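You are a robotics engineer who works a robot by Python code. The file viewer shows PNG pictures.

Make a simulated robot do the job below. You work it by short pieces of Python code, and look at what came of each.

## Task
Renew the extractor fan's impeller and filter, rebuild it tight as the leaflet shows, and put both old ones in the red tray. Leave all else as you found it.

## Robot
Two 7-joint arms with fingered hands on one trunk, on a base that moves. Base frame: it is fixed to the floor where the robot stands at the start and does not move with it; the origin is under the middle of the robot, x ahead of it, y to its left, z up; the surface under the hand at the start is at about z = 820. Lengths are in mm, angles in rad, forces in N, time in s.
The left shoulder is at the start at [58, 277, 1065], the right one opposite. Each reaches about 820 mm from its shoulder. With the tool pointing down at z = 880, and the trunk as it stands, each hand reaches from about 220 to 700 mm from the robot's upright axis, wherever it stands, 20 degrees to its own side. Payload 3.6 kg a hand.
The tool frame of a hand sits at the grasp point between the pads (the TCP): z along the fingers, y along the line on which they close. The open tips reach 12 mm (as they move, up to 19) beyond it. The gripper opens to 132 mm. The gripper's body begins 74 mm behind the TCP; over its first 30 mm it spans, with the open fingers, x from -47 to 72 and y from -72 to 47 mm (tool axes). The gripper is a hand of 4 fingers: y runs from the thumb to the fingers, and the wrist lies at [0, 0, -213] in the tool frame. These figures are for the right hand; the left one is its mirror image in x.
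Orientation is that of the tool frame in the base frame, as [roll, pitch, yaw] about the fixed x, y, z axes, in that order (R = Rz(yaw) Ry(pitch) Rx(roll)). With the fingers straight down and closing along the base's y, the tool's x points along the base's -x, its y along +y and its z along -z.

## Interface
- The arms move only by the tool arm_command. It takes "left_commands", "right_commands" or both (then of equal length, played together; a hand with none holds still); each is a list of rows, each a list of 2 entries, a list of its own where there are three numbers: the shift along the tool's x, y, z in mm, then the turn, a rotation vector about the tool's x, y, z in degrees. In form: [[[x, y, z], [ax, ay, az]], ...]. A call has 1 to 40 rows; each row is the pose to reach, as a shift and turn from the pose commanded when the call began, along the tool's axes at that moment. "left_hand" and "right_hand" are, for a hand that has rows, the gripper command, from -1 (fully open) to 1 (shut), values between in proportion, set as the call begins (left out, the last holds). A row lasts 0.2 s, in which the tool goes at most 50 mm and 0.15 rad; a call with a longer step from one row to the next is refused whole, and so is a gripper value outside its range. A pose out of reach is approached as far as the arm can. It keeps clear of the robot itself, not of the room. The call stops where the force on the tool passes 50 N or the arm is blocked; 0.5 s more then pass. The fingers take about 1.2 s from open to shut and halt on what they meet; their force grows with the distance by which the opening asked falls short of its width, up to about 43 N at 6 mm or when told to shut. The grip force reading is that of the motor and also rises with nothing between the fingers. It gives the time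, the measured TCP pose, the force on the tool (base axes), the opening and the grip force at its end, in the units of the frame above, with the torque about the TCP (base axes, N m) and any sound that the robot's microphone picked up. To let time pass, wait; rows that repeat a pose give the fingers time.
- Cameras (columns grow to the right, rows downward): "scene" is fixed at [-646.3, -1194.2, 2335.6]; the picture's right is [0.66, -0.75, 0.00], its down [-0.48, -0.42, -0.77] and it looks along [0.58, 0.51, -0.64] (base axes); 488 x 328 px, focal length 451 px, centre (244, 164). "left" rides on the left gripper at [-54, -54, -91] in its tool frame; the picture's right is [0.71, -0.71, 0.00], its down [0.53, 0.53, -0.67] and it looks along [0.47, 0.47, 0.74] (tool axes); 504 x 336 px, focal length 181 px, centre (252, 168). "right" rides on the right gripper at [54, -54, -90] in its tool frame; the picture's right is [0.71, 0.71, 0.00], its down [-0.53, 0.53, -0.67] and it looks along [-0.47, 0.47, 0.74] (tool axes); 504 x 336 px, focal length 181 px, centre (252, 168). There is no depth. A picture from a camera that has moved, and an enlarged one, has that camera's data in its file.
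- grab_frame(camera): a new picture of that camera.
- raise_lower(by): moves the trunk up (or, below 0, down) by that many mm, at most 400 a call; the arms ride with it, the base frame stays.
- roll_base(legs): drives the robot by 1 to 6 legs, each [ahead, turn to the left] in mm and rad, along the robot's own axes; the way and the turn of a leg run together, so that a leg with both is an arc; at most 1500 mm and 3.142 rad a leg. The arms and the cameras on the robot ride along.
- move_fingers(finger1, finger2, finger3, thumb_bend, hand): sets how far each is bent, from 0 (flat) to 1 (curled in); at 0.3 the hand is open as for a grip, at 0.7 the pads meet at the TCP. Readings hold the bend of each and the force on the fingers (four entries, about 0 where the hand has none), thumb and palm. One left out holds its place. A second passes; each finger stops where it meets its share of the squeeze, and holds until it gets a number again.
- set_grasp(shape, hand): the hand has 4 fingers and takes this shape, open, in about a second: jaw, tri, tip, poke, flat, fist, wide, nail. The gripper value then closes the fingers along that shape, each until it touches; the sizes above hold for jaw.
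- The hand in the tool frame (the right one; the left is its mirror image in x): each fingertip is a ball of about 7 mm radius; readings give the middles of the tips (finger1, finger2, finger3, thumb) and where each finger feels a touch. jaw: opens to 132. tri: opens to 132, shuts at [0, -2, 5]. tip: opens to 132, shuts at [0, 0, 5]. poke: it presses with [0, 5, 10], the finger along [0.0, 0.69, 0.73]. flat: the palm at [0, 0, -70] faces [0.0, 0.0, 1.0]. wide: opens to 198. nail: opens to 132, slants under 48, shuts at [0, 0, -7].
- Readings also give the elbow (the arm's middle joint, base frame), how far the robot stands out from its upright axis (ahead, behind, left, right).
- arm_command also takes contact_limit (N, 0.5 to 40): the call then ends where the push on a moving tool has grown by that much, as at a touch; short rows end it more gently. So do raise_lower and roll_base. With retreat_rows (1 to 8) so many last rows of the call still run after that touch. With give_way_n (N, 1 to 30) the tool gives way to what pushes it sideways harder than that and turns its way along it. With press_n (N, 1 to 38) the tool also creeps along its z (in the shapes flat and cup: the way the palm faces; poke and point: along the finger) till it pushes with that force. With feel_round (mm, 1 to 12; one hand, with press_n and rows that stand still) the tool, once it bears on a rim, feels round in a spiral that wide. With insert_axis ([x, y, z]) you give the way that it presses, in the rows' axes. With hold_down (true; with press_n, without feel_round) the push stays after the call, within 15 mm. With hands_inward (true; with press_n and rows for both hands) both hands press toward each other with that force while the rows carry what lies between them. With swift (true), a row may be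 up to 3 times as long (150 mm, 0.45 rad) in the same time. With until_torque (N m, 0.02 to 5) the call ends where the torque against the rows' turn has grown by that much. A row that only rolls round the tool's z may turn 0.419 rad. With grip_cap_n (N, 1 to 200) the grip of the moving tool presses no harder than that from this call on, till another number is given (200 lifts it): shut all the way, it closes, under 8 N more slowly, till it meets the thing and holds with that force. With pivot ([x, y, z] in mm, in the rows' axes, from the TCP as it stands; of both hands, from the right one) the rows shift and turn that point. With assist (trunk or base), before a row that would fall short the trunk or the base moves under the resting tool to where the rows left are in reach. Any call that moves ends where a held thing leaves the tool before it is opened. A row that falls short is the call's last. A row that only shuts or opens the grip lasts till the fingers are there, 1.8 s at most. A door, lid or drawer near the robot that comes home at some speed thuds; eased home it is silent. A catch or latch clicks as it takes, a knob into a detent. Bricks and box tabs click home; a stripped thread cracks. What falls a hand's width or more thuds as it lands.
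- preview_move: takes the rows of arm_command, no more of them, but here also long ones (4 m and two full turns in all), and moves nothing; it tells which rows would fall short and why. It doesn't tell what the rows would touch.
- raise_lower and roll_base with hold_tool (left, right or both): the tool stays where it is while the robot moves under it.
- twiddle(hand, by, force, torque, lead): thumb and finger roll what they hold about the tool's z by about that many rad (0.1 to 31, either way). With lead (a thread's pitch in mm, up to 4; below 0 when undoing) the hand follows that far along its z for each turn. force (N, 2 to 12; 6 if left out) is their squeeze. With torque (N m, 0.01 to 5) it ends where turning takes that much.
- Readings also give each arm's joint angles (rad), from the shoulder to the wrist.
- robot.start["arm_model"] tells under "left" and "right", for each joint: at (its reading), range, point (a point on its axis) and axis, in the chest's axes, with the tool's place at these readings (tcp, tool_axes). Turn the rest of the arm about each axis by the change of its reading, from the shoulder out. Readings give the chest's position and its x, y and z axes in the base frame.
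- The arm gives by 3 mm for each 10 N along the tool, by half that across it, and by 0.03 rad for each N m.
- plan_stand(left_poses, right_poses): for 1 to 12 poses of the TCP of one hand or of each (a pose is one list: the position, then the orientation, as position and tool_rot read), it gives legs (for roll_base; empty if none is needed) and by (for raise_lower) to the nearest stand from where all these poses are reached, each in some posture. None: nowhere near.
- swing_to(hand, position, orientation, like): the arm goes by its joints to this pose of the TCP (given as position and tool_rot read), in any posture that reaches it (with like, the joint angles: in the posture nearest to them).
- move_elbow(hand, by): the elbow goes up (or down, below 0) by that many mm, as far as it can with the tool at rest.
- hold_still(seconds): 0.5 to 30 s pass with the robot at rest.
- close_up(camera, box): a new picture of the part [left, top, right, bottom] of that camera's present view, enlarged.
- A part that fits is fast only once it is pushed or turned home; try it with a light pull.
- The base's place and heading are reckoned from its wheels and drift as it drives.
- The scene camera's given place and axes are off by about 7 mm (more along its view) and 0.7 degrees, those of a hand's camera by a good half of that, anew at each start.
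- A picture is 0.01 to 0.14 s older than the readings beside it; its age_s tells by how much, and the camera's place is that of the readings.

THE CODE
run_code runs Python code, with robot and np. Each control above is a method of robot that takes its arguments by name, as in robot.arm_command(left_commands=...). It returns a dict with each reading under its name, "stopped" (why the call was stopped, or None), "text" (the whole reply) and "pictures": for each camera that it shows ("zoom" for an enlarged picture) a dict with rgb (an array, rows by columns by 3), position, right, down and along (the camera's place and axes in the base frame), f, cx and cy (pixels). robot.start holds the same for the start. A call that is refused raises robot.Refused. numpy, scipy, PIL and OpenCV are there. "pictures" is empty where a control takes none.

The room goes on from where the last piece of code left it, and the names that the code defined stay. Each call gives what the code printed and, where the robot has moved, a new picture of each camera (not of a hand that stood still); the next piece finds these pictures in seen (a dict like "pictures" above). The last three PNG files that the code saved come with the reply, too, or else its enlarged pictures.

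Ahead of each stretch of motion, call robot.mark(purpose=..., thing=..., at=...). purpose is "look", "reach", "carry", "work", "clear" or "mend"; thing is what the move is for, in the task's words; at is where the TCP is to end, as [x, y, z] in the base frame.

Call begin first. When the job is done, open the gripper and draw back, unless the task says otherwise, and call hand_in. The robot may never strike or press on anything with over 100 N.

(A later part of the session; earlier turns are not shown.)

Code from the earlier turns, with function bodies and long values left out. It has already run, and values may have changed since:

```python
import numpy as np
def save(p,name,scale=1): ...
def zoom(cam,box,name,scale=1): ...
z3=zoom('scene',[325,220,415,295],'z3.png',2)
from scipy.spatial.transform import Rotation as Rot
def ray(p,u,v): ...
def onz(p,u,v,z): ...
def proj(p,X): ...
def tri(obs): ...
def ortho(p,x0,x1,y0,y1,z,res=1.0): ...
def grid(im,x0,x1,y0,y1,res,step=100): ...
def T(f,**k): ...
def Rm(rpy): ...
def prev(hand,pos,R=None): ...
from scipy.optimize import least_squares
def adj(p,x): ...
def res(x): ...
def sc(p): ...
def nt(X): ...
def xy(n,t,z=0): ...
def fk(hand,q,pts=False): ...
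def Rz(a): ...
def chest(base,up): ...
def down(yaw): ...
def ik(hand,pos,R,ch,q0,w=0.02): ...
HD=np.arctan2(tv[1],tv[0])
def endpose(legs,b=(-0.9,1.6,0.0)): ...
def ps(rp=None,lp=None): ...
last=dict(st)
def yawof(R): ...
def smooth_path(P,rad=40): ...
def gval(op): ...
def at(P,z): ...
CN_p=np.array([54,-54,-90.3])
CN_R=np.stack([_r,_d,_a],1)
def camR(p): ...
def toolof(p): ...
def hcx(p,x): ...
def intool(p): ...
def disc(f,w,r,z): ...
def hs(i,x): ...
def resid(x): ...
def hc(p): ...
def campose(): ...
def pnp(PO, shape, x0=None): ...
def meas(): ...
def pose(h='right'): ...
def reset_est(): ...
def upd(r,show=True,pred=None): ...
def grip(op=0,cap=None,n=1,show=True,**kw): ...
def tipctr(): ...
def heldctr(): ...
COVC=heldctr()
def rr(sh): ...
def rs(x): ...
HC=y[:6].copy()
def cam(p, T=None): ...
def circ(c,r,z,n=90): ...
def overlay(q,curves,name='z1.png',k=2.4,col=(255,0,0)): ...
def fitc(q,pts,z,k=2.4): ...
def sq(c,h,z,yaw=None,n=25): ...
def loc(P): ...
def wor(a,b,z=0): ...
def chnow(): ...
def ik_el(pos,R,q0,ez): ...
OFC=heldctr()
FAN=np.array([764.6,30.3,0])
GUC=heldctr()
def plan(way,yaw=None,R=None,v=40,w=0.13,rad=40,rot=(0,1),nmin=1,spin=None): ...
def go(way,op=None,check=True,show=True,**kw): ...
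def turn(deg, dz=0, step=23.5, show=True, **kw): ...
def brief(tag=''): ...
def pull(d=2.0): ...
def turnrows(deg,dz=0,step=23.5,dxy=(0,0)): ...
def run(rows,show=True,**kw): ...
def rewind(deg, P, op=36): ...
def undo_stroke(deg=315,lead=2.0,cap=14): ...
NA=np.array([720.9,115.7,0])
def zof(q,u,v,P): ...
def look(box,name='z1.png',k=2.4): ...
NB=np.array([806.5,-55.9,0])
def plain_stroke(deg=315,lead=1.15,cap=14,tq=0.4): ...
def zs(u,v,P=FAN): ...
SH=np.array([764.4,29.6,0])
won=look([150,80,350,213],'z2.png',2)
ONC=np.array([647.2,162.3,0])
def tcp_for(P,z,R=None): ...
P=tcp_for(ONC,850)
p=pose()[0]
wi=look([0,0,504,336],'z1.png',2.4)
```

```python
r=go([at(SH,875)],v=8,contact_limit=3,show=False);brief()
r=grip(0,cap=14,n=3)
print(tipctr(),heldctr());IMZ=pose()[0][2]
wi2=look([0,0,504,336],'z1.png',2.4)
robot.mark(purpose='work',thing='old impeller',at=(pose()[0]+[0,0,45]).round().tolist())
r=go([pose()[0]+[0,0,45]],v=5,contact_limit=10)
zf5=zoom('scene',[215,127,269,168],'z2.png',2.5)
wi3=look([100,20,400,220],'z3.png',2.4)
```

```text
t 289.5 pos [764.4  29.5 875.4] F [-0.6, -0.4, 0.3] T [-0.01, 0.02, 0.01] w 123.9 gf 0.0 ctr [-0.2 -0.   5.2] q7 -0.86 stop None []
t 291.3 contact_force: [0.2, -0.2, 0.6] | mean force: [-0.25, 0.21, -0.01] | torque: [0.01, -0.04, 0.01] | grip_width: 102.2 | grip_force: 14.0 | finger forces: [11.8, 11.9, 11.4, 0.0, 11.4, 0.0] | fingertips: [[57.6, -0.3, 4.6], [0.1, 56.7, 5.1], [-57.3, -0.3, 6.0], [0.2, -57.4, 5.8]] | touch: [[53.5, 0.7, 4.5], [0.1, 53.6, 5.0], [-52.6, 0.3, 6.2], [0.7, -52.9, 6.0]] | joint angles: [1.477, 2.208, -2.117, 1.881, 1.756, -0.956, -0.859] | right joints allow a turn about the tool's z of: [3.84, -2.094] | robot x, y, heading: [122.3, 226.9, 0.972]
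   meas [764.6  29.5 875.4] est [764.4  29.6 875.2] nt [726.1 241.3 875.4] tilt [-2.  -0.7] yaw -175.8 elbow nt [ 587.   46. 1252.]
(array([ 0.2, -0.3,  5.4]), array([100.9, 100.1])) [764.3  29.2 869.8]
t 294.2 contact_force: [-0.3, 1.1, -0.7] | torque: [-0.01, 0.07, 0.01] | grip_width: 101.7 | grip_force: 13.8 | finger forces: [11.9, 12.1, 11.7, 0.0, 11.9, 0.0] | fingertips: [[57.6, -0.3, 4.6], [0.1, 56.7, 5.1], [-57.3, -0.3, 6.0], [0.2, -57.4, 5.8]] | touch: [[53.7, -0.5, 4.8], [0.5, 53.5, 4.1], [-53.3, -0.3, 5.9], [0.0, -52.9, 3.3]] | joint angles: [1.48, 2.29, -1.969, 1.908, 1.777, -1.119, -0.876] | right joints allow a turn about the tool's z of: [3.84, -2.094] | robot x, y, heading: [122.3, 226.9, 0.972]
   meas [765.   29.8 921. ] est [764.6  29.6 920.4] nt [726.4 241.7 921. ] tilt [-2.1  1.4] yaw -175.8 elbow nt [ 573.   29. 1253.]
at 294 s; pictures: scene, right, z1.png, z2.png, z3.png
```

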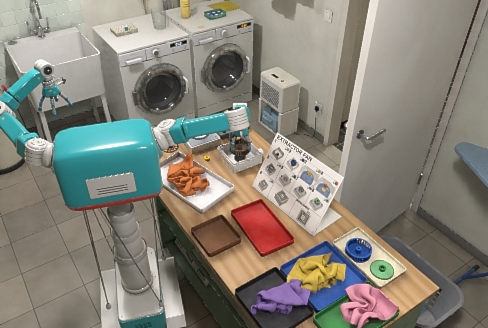

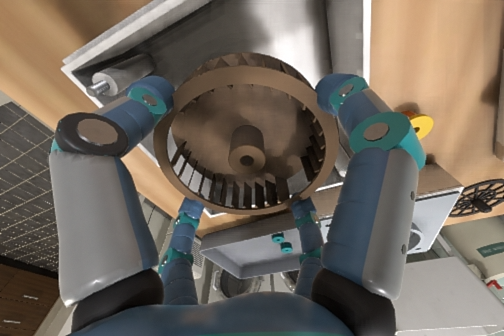

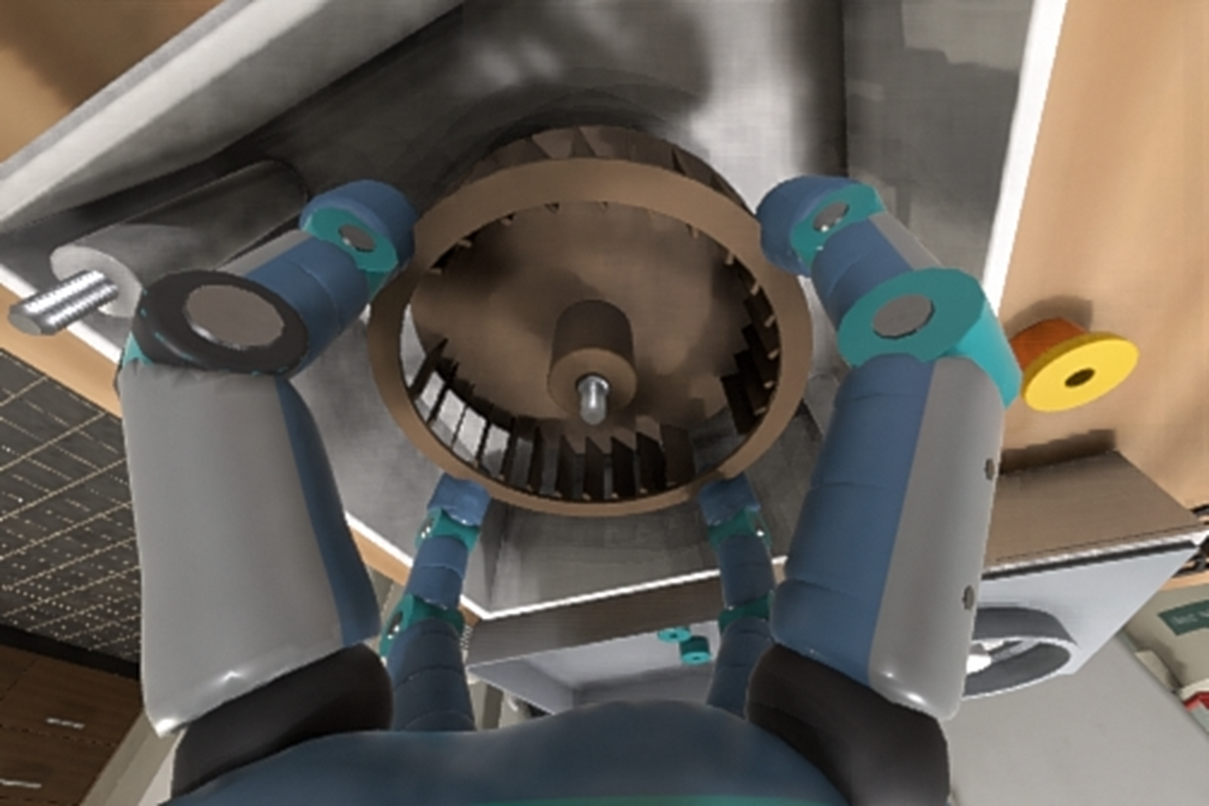

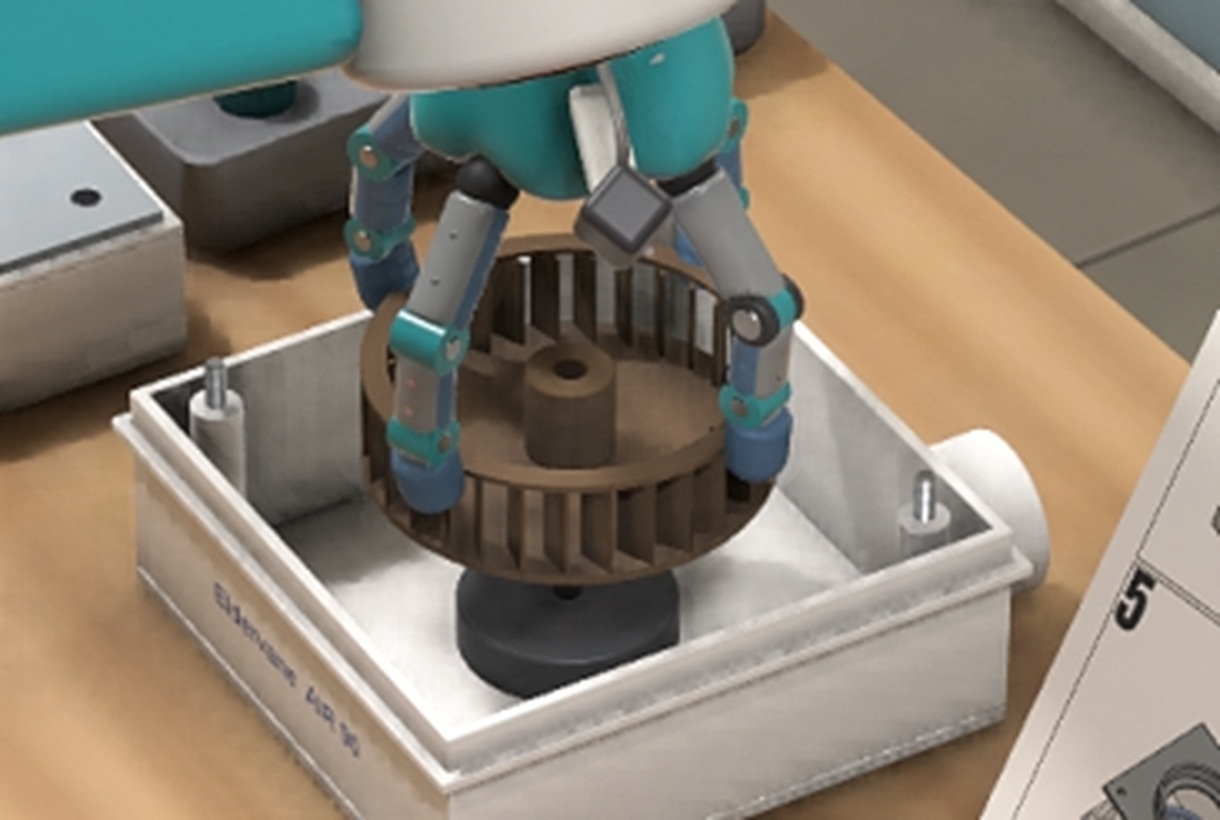

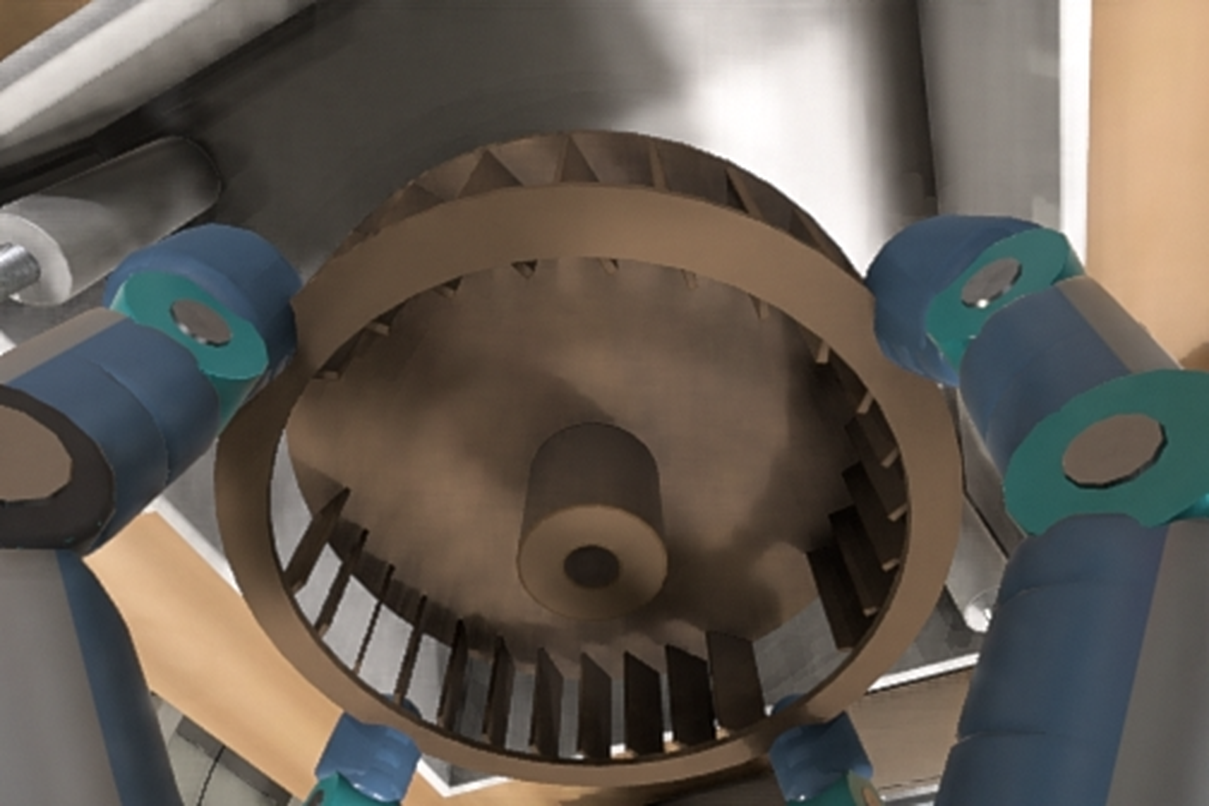

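```python
def base():
    x,y,h=last['robot x, y, heading'];v=nt(np.array([x,y,0]));return np.array([v[0],v[1],np.degrees(h-HD)+90])
B0=base();print(B0)
RI=xy(533,-290)
robot.mark(purpose='carry',thing='old impeller',at=at(RI,858).round().tolist())
p=pose()[0]
r=go([at(p,995),xy(665,465,995)],rad=45,show=False);brief()
r=upd(robot.roll_base(legs=[[-150,0.295]]));print(base())
```

```text
[ 54.2 252.   71.9]
 t 296.7 pos [767.3 261.8 996.9] F [-0.1, -0.9, -0.6] T [0.02, 0.0, 0.03] w 101.7 gf 13.9 ctr [ 0.2 -0.3  5.4] q7 -0.365 stop None []
t 298.7 contact_force: [-0.1, 0.3, -1.0] | torque: [0.01, -0.01, -0.02] | grip_width: 101.7 | grip_force: 14.8 | finger forces: [11.8, 11.9, 11.6, 0.1, 11.7, 0.0] | fingertips: [[57.6, -0.3, 4.6], [0.1, 56.7, 5.1], [-57.3, -0.3, 6.0], [0.2, -57.4, 5.8]] | touch: [[53.4, 0.7, 4.7], [0.3, 53.6, 5.4], [-53.6, 0.3, 6.2], [0.8, -52.7, 4.1]] | joint angles: [1.538, 1.772, -1.595, 1.803, 1.829, -1.391, -0.367] | robot x, y, heading: [67.1, 92.5, 1.273]
   meas [671.1 318.2 996.1] est [671.1 318.2 996.1] nt [555.9 492.6 996.1] tilt [0.9 3.1] yaw -158.4 elbow nt [ 608.  210. 1256.]
[ 38.7 107.5  89.1]
at 299 s; pictures: scene, right, left
```

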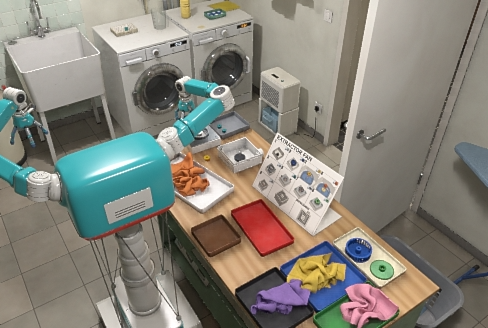

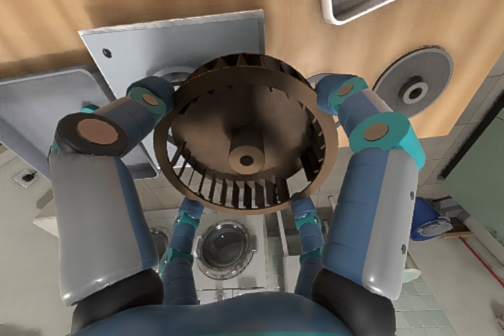

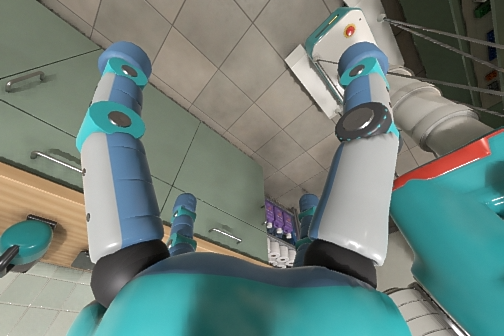

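```python
L=seen['left'];save(L,'z1.png',2.4)
for u,v in [(10,18),(60,45),(200,120),(262,165),(290,195)]: print((u,v),nt(onz(L,u,v,0)))
for u,v in [(10,158),(70,180),(260,262)]: print('top',nt(onz(L,u,v,900)))
print(nt(np.array(last['left_position'])),nt(np.array(last['left_elbow'])))
zoom('scene',[85,250,235,328],'z2.png',2);zf8=zoom('scene',[215,132,269,168],'z3.png',2.5)
```

```text
(10, 18) [-1039.4  1497.6     0. ]
(60, 45) [-1000.9  1292.2     0. ]
(200, 120) [-843.9  479.8    0. ]
(262, 165) [-829.8 -157.7    0. ]
(290, 195) [-913.2 -668.2    0. ]
top [-683.   849.3  900. ]
top [-673.7  741.   900. ]
top [-706.1   41.8  900. ]
[-192.   592.6 1118.8] [-397.1  422.2 1216.4]
at 299 s; pictures: z1.png, z2.png, z3.png
```

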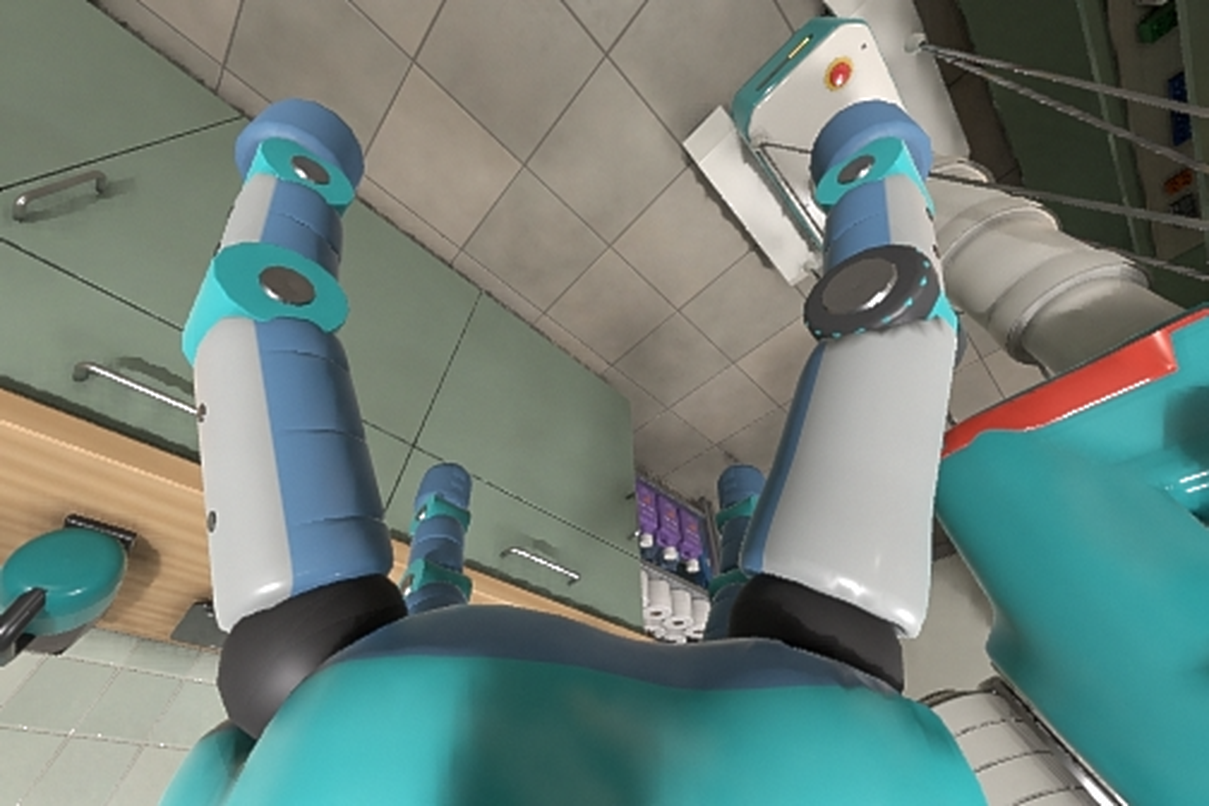

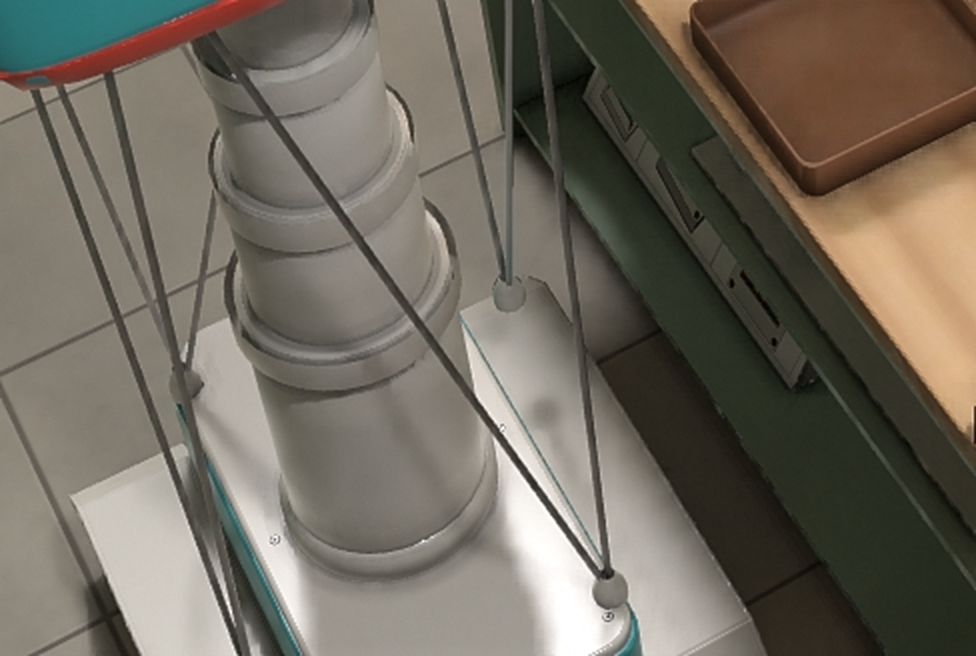

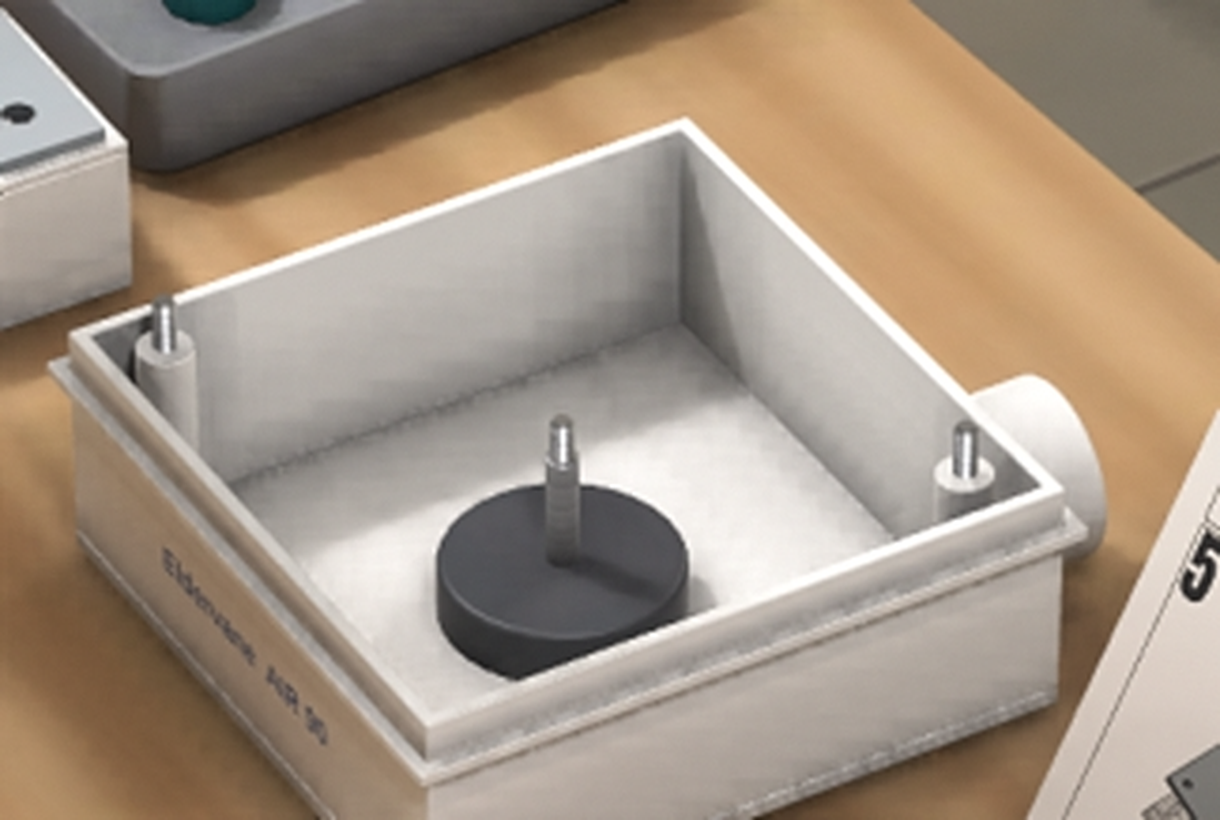

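```python
r=upd(robot.roll_base(legs=[[-785,0.0]]));print(base())
wr=look([0,0,504,336],'z1.png',2.4)
q=sc(zoom('scene',[215,150,420,310],'z2.png',2.4))
```

```text
t 303.5 contact_force: [0.2, -0.2, -0.5] | torque: [-0.01, 0.04, 0.01] | grip_width: 101.7 | grip_force: 13.4 | finger forces: [11.9, 11.8, 12.1, 0.0, 11.6, 0.0] | fingertips: [[57.6, -0.3, 4.6], [0.1, 56.7, 5.1], [-57.3, -0.3, 6.0], [0.2, -57.4, 5.8]] | touch: [[53.7, 0.5, 5.0], [-0.4, 53.8, 5.0], [-53.1, 0.5, 5.8], [0.1, -52.8, 4.5]] | joint angles: [1.538, 1.772, -1.595, 1.803, 1.829, -1.391, -0.367] | robot x, y, heading: [-158.8, -660.0, 1.288]
   meas [ 445.8 -421.1  995.9] est [ 445.8 -421.1  995.9] nt [ 545.5 -280.2  995.9] tilt [3.1 3. ] yaw -157.3 elbow nt [ 605. -563. 1255.]
[  31.4 -678.1   90. ]
at 304 s; pictures: scene, right, left, z1.png, z2.png
```

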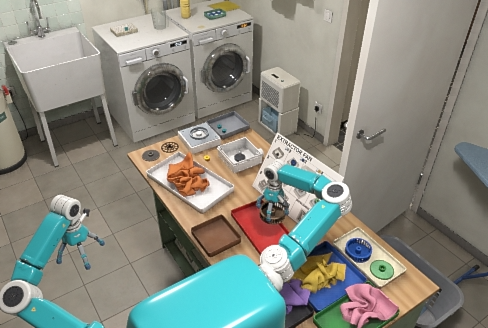

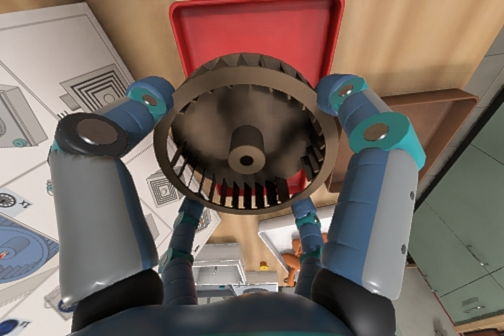

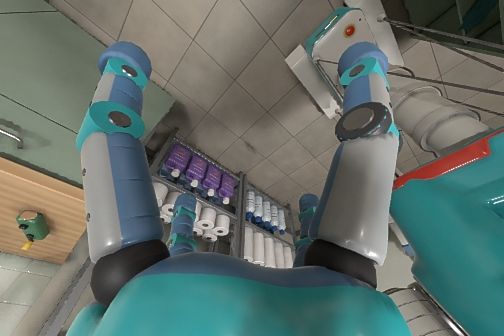

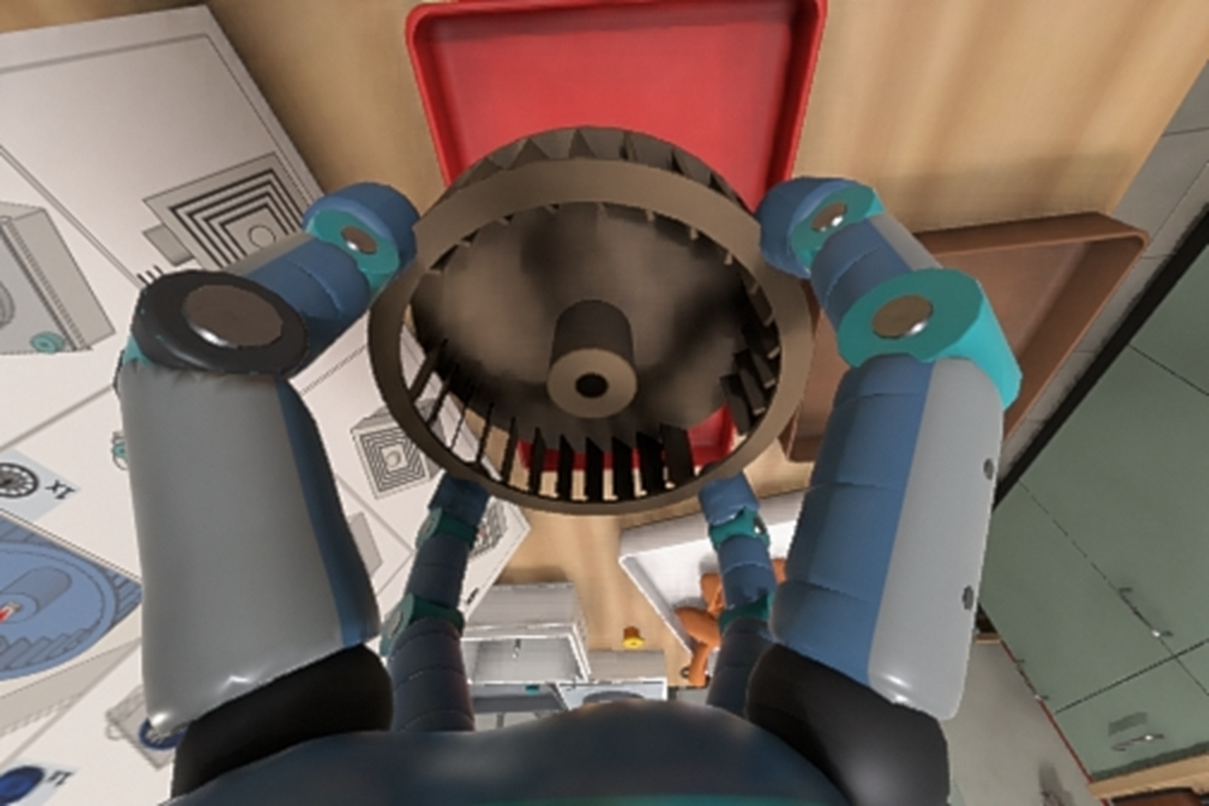

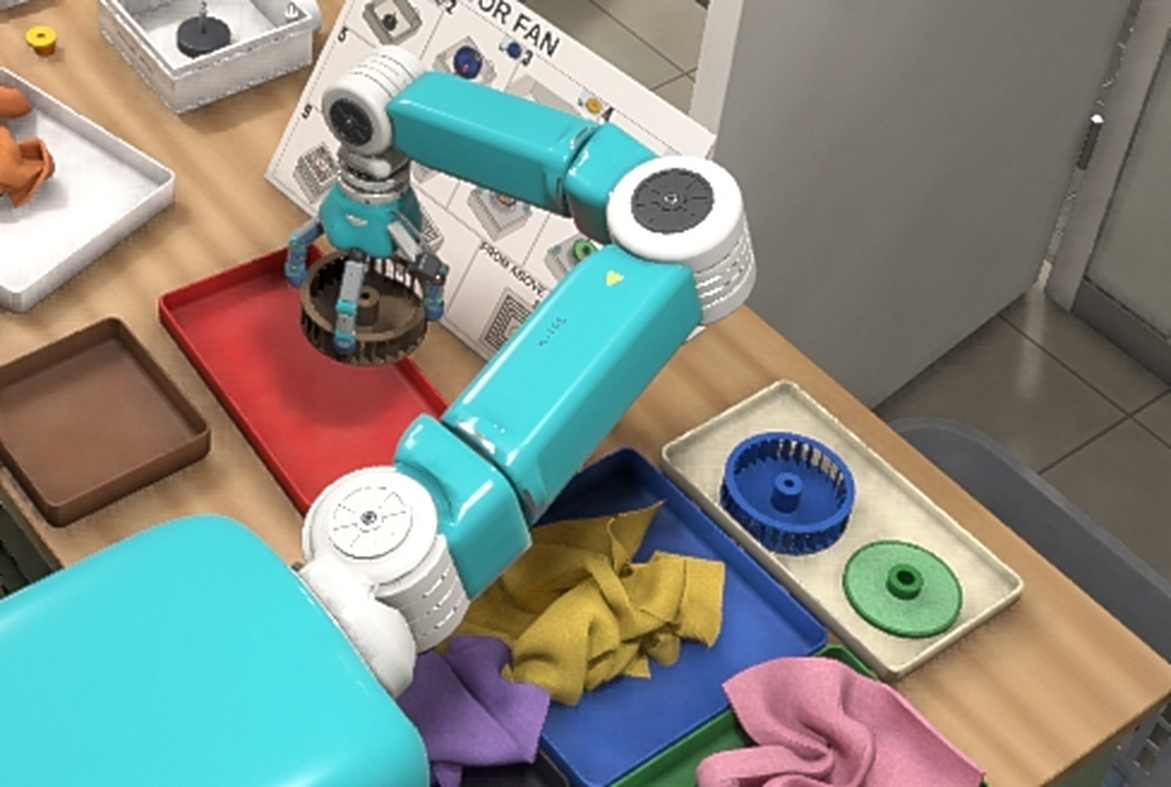

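```python
for z in (840,845):
    print(z,[nt(onz(wr,u/2.4,v/2.4,z)) for u,v in [(406,30),(444,190),(828,5),(793,175),(440,3),(735,440),(600,471),(524,465)]])
q3=sc(z3)
for z in (850,855,860): print('imp',z,nt(onz(q3,393/2,245/2,z)),fitc(q3,[(277,238),(509,258),(385,156),(400,335)],z,2))
for z in (828,832,842): print('fil',z,fitc(q3,[(487,415),(700,447),(575,348),(612,516)],z,2),nt(onz(q3,597/2,413/2,z)))
print('cream',[nt(onz(q3,u/2,v/2,840)) for u,v in [(160,190),(382,62),(808,428),(578,583)]])
```

```text
840 [array([ 617.6, -357. ,  840. ]), array([ 624. , -294.2,  840. ]), array([ 441.9, -345.8,  840. ]), array([ 444.6, -281.8,  840. ]), array([ 600.3, -363.5,  840. ]), array([455.8, -84.7, 840. ]), array([569.7, -57.8, 840. ]), array([633.7, -73.2, 840. ])]
845 [array([ 615.9, -356.9,  845. ]), array([ 622.1, -295.5,  845. ]), array([ 443.8, -346. ,  845. ]), array([ 446.5, -283.3,  845. ]), array([ 598.9, -363.3,  845. ]), array([457.5, -90.3, 845. ]), array([568.9, -63.9, 845. ]), array([631.7, -79. , 845. ])]
imp 850 [ 805.7 -556.8  850. ] (array([ 619.2, -758.5]), np.float64(55.39), 0.3)
imp 855 [ 802.  -559.4  855. ] (array([ 615. , -759.9]), np.float64(55.2), 0.3)
imp 860 [ 798.3 -562.   860. ] (array([ 610.8, -761.4]), np.float64(55.02), 0.3)
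fil 828 (array([ 599.6, -879.3]), np.float64(48.3), 0.23) [ 829.8 -671.5  828. ]
fil 832 (array([ 596.3, -880.1]), np.float64(48.17), 0.23) [ 826.8 -673.2  832. ]
fil 842 (array([ 588. , -882.2]), np.float64(47.85), 0.23) [ 819.4 -677.5  842. ]
cream [array([ 741.9, -463.6,  840. ]), array([ 893.4, -462.1,  840. ]), array([ 896.4, -736.5,  840. ]), array([ 743.9, -737.8,  840. ])]
at 304 s; pictures: none, as the robot has not moved
```

```python
RI=xy(534,-278)
robot.mark(purpose='carry',thing='old impeller',at=at(RI,855).round().tolist())
r=go([at(RI,950),at(RI,864)],rad=30,show=False);brief()
r=go([at(RI,845)],v=3,contact_limit=3,show=False);brief()
wr2=look([0,0,504,336],'z1.png',2)
```

```text
t 305.2 pos [ 434.6 -416.3  861.8] F [0.7, -0.2, -0.2] T [0.01, 0.02, -0.03] w 101.6 gf 14.0 ctr [0.2 0.4 5.3] q7 -0.281 stop None []
 t 306.6 pos [ 435.3 -416.2  858.8] F [-1.2, -0.2, 0.6] T [-0.09, 0.02, 0.01] w 101.3 gf 14.4 ctr [0.2 0.2 5.3] q7 -0.278 stop stopped in row 5 (right hand): the force on the tool changed by as much as was asked; the commanded pose now lies on the row's line, as far along as the tool got []
at 307 s; pictures: scene, right, z1.png
```

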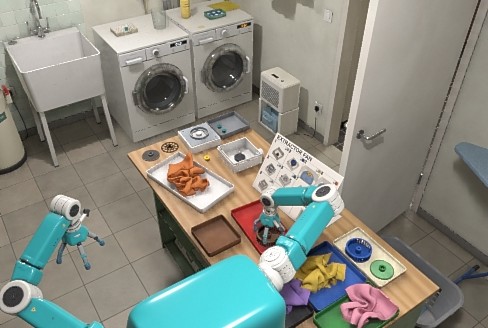

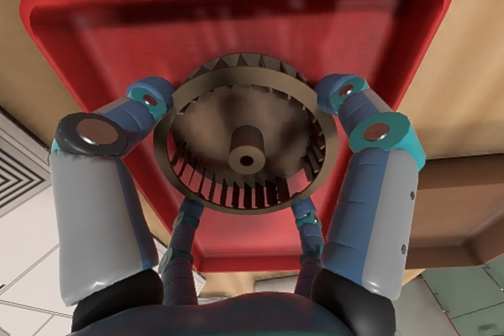

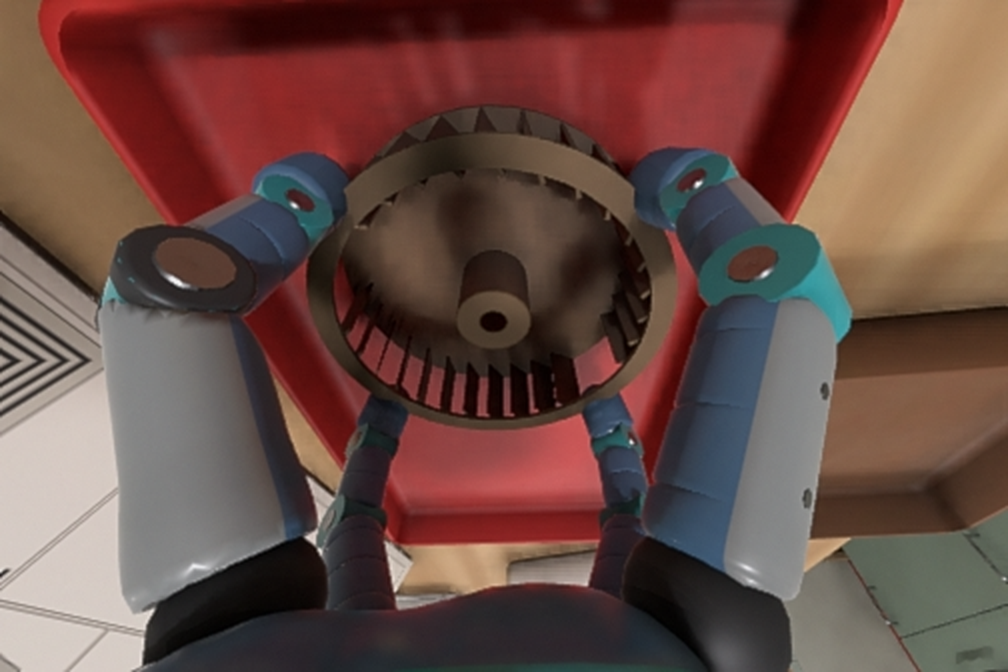

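```python
robot.mark(purpose='clear',thing='old impeller',at=at(pose()[0],920).round().tolist())
r=run([[[0,0,-0.3],[0,0,0]]]*3,show=False,right_hand=gval(130));brief()
NI=np.array([613.5,-757.0,0])
robot.mark(purpose='reach',thing='new impeller',at=at(NI,858).round().tolist())
p=pose()[0]
r=go([at(p,945),xy(600,-500,945),at(NI,940),at(NI,895)],rad=[45,90,35],yaw=203)
wn=look([0,0,504,336],'z1.png',2.4)
overlay(wn,[circ(NI,54.5,858),circ(NI,12,853,30)])
```

```text
t 308.2 pos [ 434.9 -415.9  857.5] F [0.2, -0.7, -0.7] T [-0.02, 0.01, 0.01] w 130.9 gf 0.0 ctr [ 0.3 -0.4  5.1] q7 -0.281 stop None []
t 311.9 contact_force: [-0.3, 0.1, -0.3] | torque: [0.0, -0.03, -0.02] | grip_width: 130.9 | grip_force: 0.0 | finger forces: [0.1, 0.0, 0.0, 0.0, 0.0, 0.0] | fingertips: [[72.2, 1.0, 4.8], [0.1, 71.6, 4.0], [-71.6, 0.4, 5.0], [0.8, -72.4, 6.5]] | joint angles: [1.41, 2.232, -2.196, 1.408, 2.114, -0.998, -1.492] | right joints allow a turn about the tool's z of: [4.712, -1.571] | robot x, y, heading: [-158.7, -659.9, 1.288]
   meas [ 613.8 -756.4  896.4] est [ 613.6 -756.8  895.5] nt [ 800.2 -555.5  896.4] tilt [2.3 4.9] yaw -157.2 elbow nt [ 602. -716. 1252.]
at 312 s; pictures: scene, right, z1.png
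```

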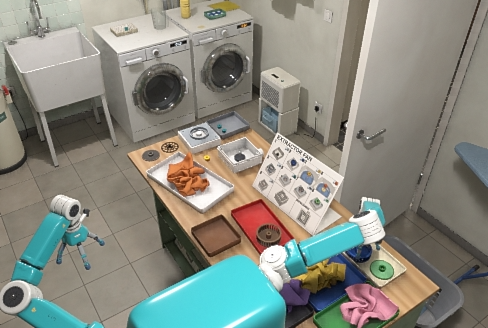

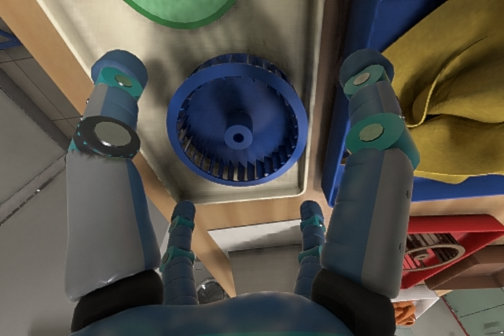

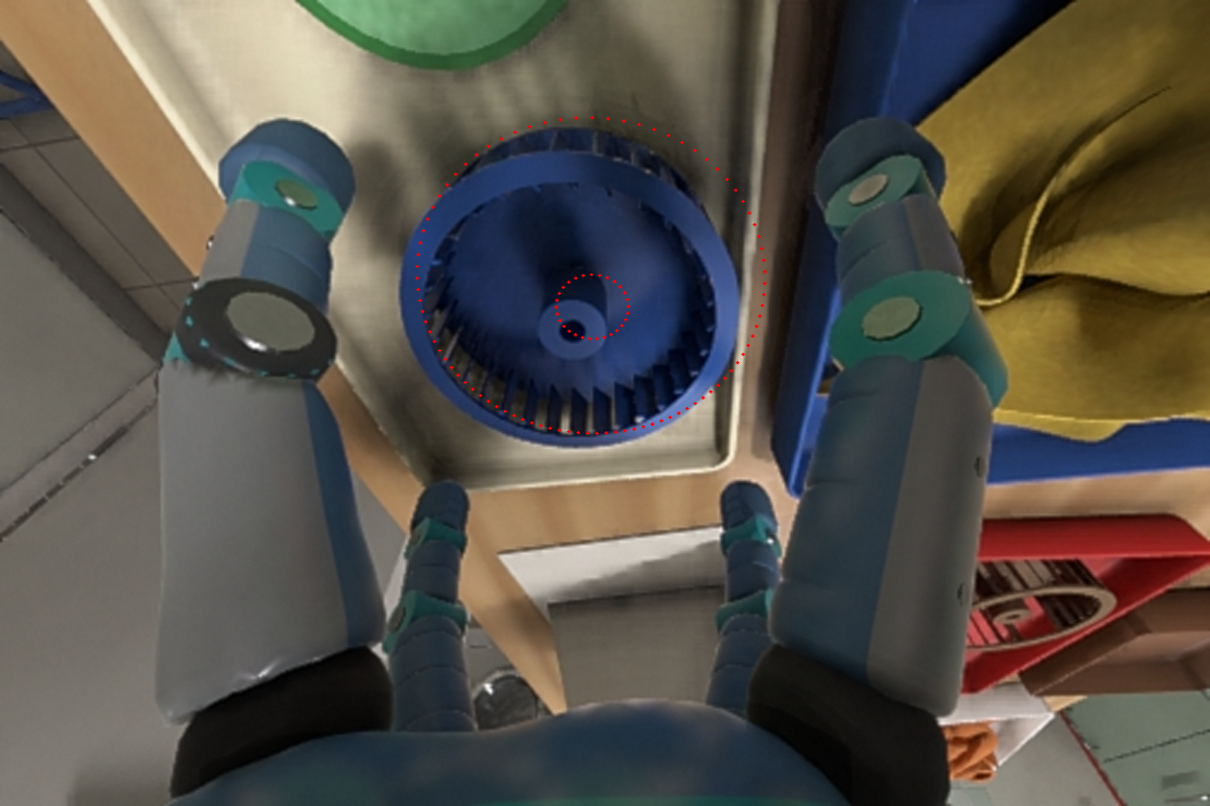

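```python
for z in (854,856,858,860): print(z,fitc(wn,[(400,290),(740,295),(570,151),(580,447),(450,190),(700,203),(450,398),(700,392)],z),onz(wn,572/2.4,330/2.4,z-5))
wn2=look([150,45,330,200],'z2.png',2.4)
from scipy.ndimage import map_coordinates,gaussian_filter
def edgepts(q,curve,srch=4,mask=None,sig=0.8):
    im=np.asarray(q['rgb']).astype(float);im=np.stack([gaussian_filter(im[...,c],sig) for c in range(3)],-1)
    uv=proj(q,curve);tn=np.gradient(uv,axis=0);tn/=np.linalg.norm(tn,axis=1)[:,None]+1e-9;nr=np.c_[-tn[:,1],tn[:,0]]
    s=np.arange(-srch,srch+0.01,0.25);out=[]
    for i in range(len(uv)):
        P=uv[i]+s[:,None]*nr[i]-0.5
        if P.min()<1 or P[:,0].max()>im.shape[1]-2 or P[:,1].max()>im.shape[0]-2: continue
        if mask is not None and not mask(uv[i]): continue
        v=np.stack([map_coordinates(im[...,c],[P[:,1],P[:,0]],order=1) for c in range(3)],-1)
        g=np.linalg.norm(np.gradient(v,axis=0),axis=1);j=int(np.argmax(g))
        if 0<j<len(s)-1 and g[j]>1.0: out.append(np.r_[uv[i]+s[j]*nr[i],g[j]])
    return np.array(out)
def fitcirc(q,c,z,r,free='z',srch=4,it=2,mask=None):
    c=np.array(c[:2],float)
    for k in range(it):
        E=edgepts(q,circ(c,r,z,120),srch if k==0 else max(2,srch/2),mask)
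        def f(x):
            zz=x[2] if free=='z' else z;rr=x[2] if free=='r' else r
            P=np.array([onz(q,u,v,zz)[:2] for u,v,_ in E]);return np.linalg.norm(P-x[:2],axis=1)-rr
        s=least_squares(f,np.r_[c,z if free=='z' else r],loss='cauchy',f_scale=0.3);c=s.x[:2]
        if free=='z': z=s.x[2]
        else: r=s.x[2]
    return c,round(z,2),round(r,2),len(E),round(float(np.median(np.abs(s.fun))),2)
print('old ref',fitcirc(wi,SH,876,54.5,'r',3))
c0=fitc(wn,[(400,290),(740,295),(570,151),(580,447)],857)[0]
F=fitcirc(wn2,c0,857,54.5,'z',4);print(F)
overlay(wn2,[circ(F[0],54.5,F[1]),circ(F[0],12,F[1]-5,30),circ(F[0],4.3,F[1]-5,16)],'z2.png')
```

```text
854 (array([ 624. , -750.8]), np.float64(56.68), 1.69) [ 624.6 -749.8  849. ]
856 (array([ 623.3, -752. ]), np.float64(55.79), 1.67) [ 624.  -750.9  851. ]
858 (array([ 622.7, -753.1]), np.float64(54.9), 1.64) [ 623.3 -752.   853. ]
860 (array([ 622. , -754.2]), np.float64(54.01), 1.61) [ 622.7 -753.1  855. ]
old ref (array([763.6,  30.2]), 876, np.float64(54.91), 118, 0.18)
(array([ 622.3, -753.4]), np.float64(860.16), 54.5, 104, 0.09)
at 312 s; pictures: z2.png
```

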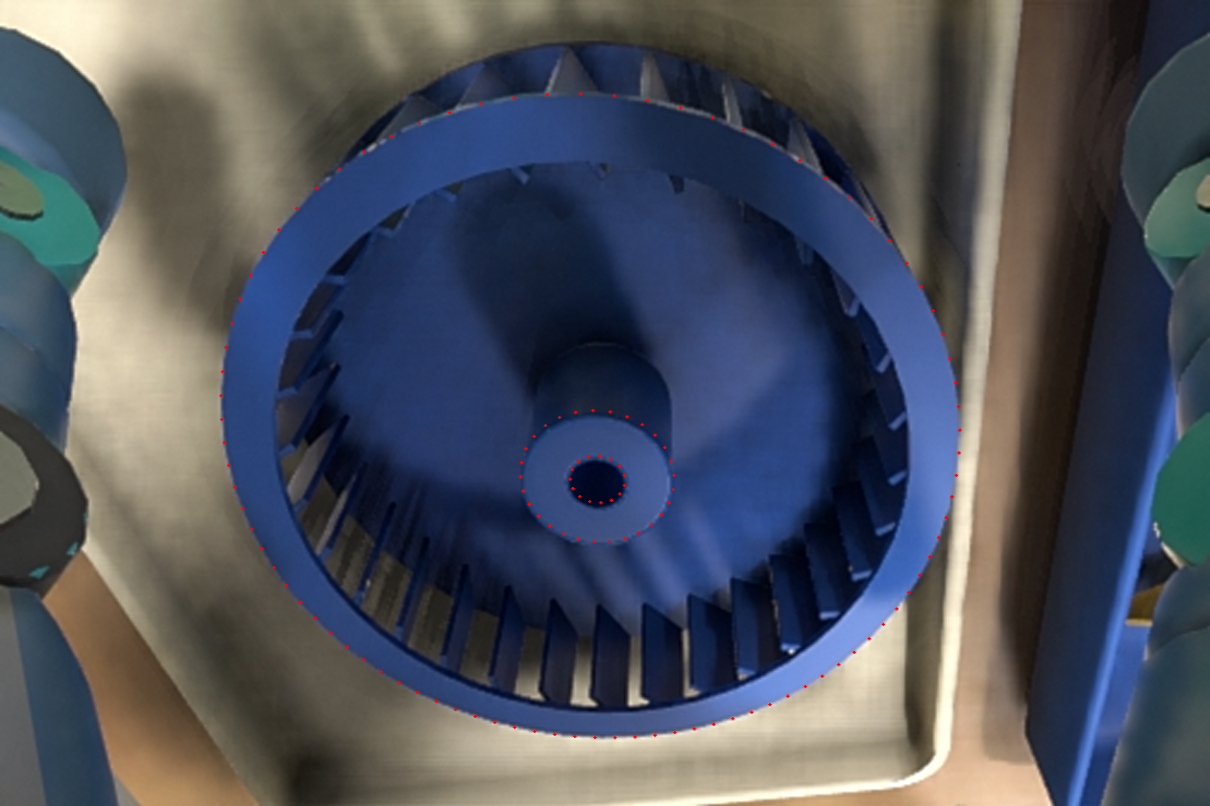

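```python
NI=np.array([622.6,-753.0,0])
r=go([at(NI,880),at(NI,858.5)],v=10,rad=10,yaw=203,contact_limit=3,show=False);brief()
r=grip(0,cap=14,n=3)
print(tipctr(),heldctr())
robot.mark(purpose='carry',thing='new impeller',at=at(SH,875).round().tolist())
p=pose()[0]
CAR=xy(560,-290,995)
r=go([at(p,990),xy(600,-500,995),CAR],rad=[60,80],show=False);brief()
def inhand(box,r_,ztool,name='z1.png',free='z'):
    # circle fitted in a frame that rides with the tool (z up, TCP at the origin)
    q=zoom('right',box,name,2.4);Rt=down(0);q=dict(q)
    M=Rt@CN_R@Rot.from_rotvec(HC[:3]).as_matrix();q['right'],q['down'],q['along']=M.T;q['position']=Rt@(CN_p+CN_R@HC[3:6])
    return q
hq=inhand([140,40,355,225],0,0)
F=fitcirc(hq,[0,0],0.8,54.9,'z',5);print('rim',F)
F2=fitcirc(hq,F[0],F[1]-5,11.8,'z',3);print('hub',F2)
overlay(hq,[circ(F[0],54.9,F[1]),circ(F2[0],11.8,F2[1],30)])
def intool2(q):
    q=dict(q);Rt=down(0);M=Rt@CN_R@Rot.from_rotvec(HC[:3]).as_matrix();q['right'],q['down'],q['along']=M.T;q['position']=Rt@(CN_p+CN_R@HC[3:6]);return q
print('old in hand',fitcirc(intool2(wi3),[0,0],0.8,54.9,'z',5))
```

```text
t 314.2 pos [ 622.4 -754.8  857.8] F [-0.6, 0.1, -0.5] T [-0.01, 0.02, 0.0] w 130.9 gf 0.1 ctr [ 0.3 -0.4  5.1] q7 -1.595 stop None []
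t 316.4 contact_force: [-0.2, -0.2, -0.1] | mean force: [-0.07, 0.23, -0.02] | torque: [0.0, 0.0, -0.01] | grip_width: 101.8 | grip_force: 13.4 | finger forces: [13.2, 13.5, 12.9, 0.0, 11.2, 0.0] | fingertips: [[57.2, -0.5, 6.2], [0.4, 56.9, 6.2], [-58.4, -0.1, 6.5], [0.4, -56.9, 6.0]] | touch: [[52.7, -0.4, 5.9], [-0.3, 52.7, 5.3], [-54.0, -0.5, 6.1], [0.4, -53.2, 6.1]] | joint angles: [1.395, 2.098, -2.367, 1.328, 2.302, -0.855, -1.595] | right joints allow a turn about the tool's z of: [4.712, -1.396] | robot x, y, heading: [-158.7, -659.9, 1.288]
   meas [ 622.5 -754.8  857.6] est [ 622.5 -753.8  858.1] nt [ 808.1 -551.5  857.6] tilt [3.1 3. ] yaw -157.2 elbow nt [ 611. -675. 1246.]
(array([-0.6,  0. ,  6.2]), array([101.6,  99.8])) [ 623.1 -753.5  851.9]
 t 320.2 pos [ 457.3 -434.1  993.7] F [-0.3, 0.1, -0.1] T [-0.04, 0.03, 0.02] w 101.2 gf 14.4 ctr [0.2 0.  6. ] q7 -0.405 stop None []
rim (array([-0.8,  0. ]), np.float64(1.44), 54.9, 102, 0.11)
hub (array([-1.7, -0.8]), np.float64(-4.12), 11.8, 120, 0.11)
old in hand (array([ 0.2, -0.3]), np.float64(0.75), 54.9, 104, 0.18)
at 320 s; pictures: scene, right, z1.png
```

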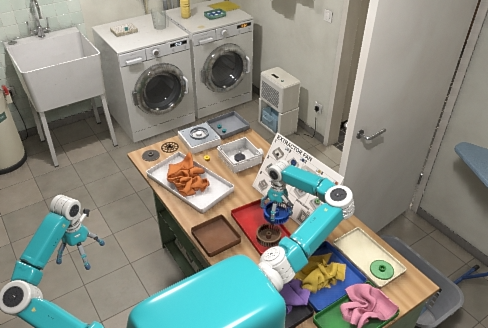

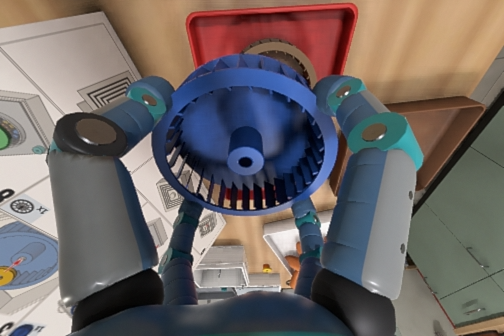

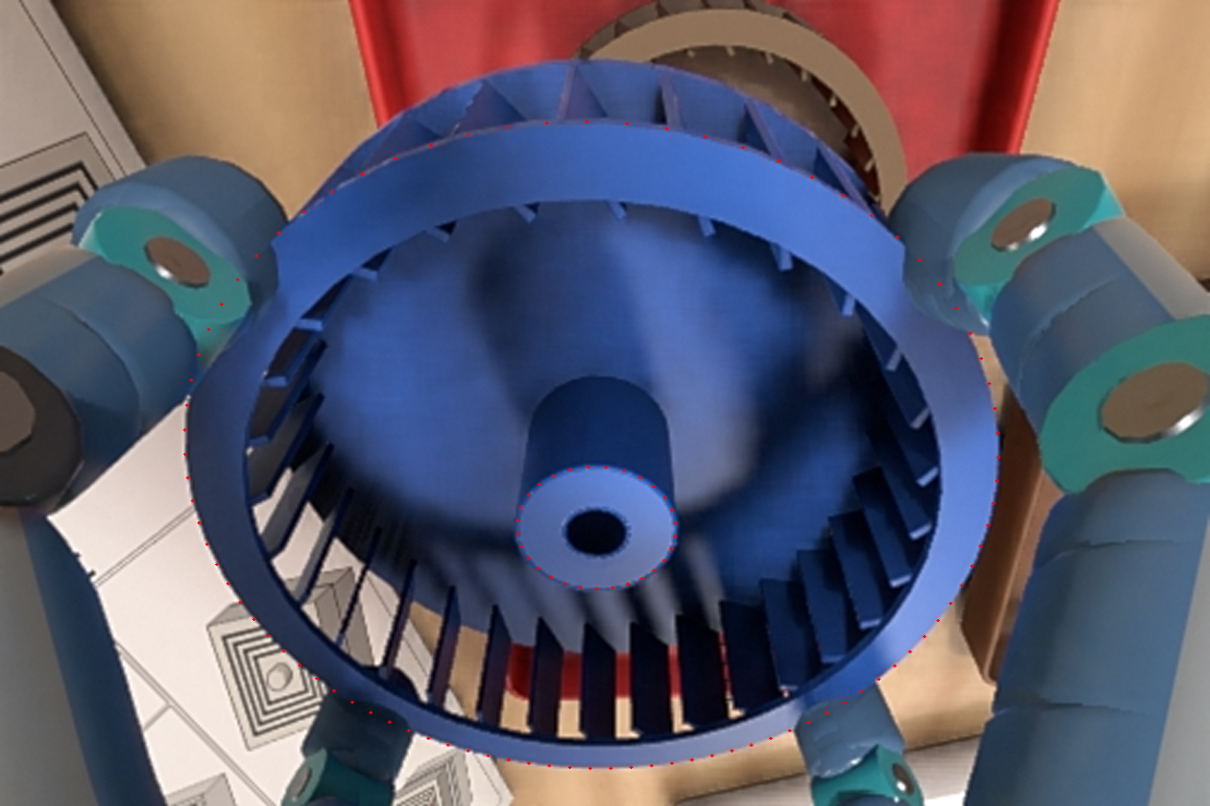

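```python
r=upd(robot.roll_base(legs=[[795,0.015]]),show=False);brief();print(base())
wq=look([0,0,504,336],'z1.png',2.4)
overlay(wq,[circ(COVC,54.5,882),sq(COVC,83,868.5),circ(OFC,48,827),circ(GUC,49,825)])
```

```text
t 325.1 pos [664.2 351.5 994.2] F [-0.1, 0.9, 0.6] T [-0.02, -0.02, -0.01] w 101.3 gf 13.8 ctr [0.1 0.5 5.3] q7 -0.403 stop None []
[ 26.2 127.6  91.6]
at 325 s; pictures: scene, right, left, z1.png
```

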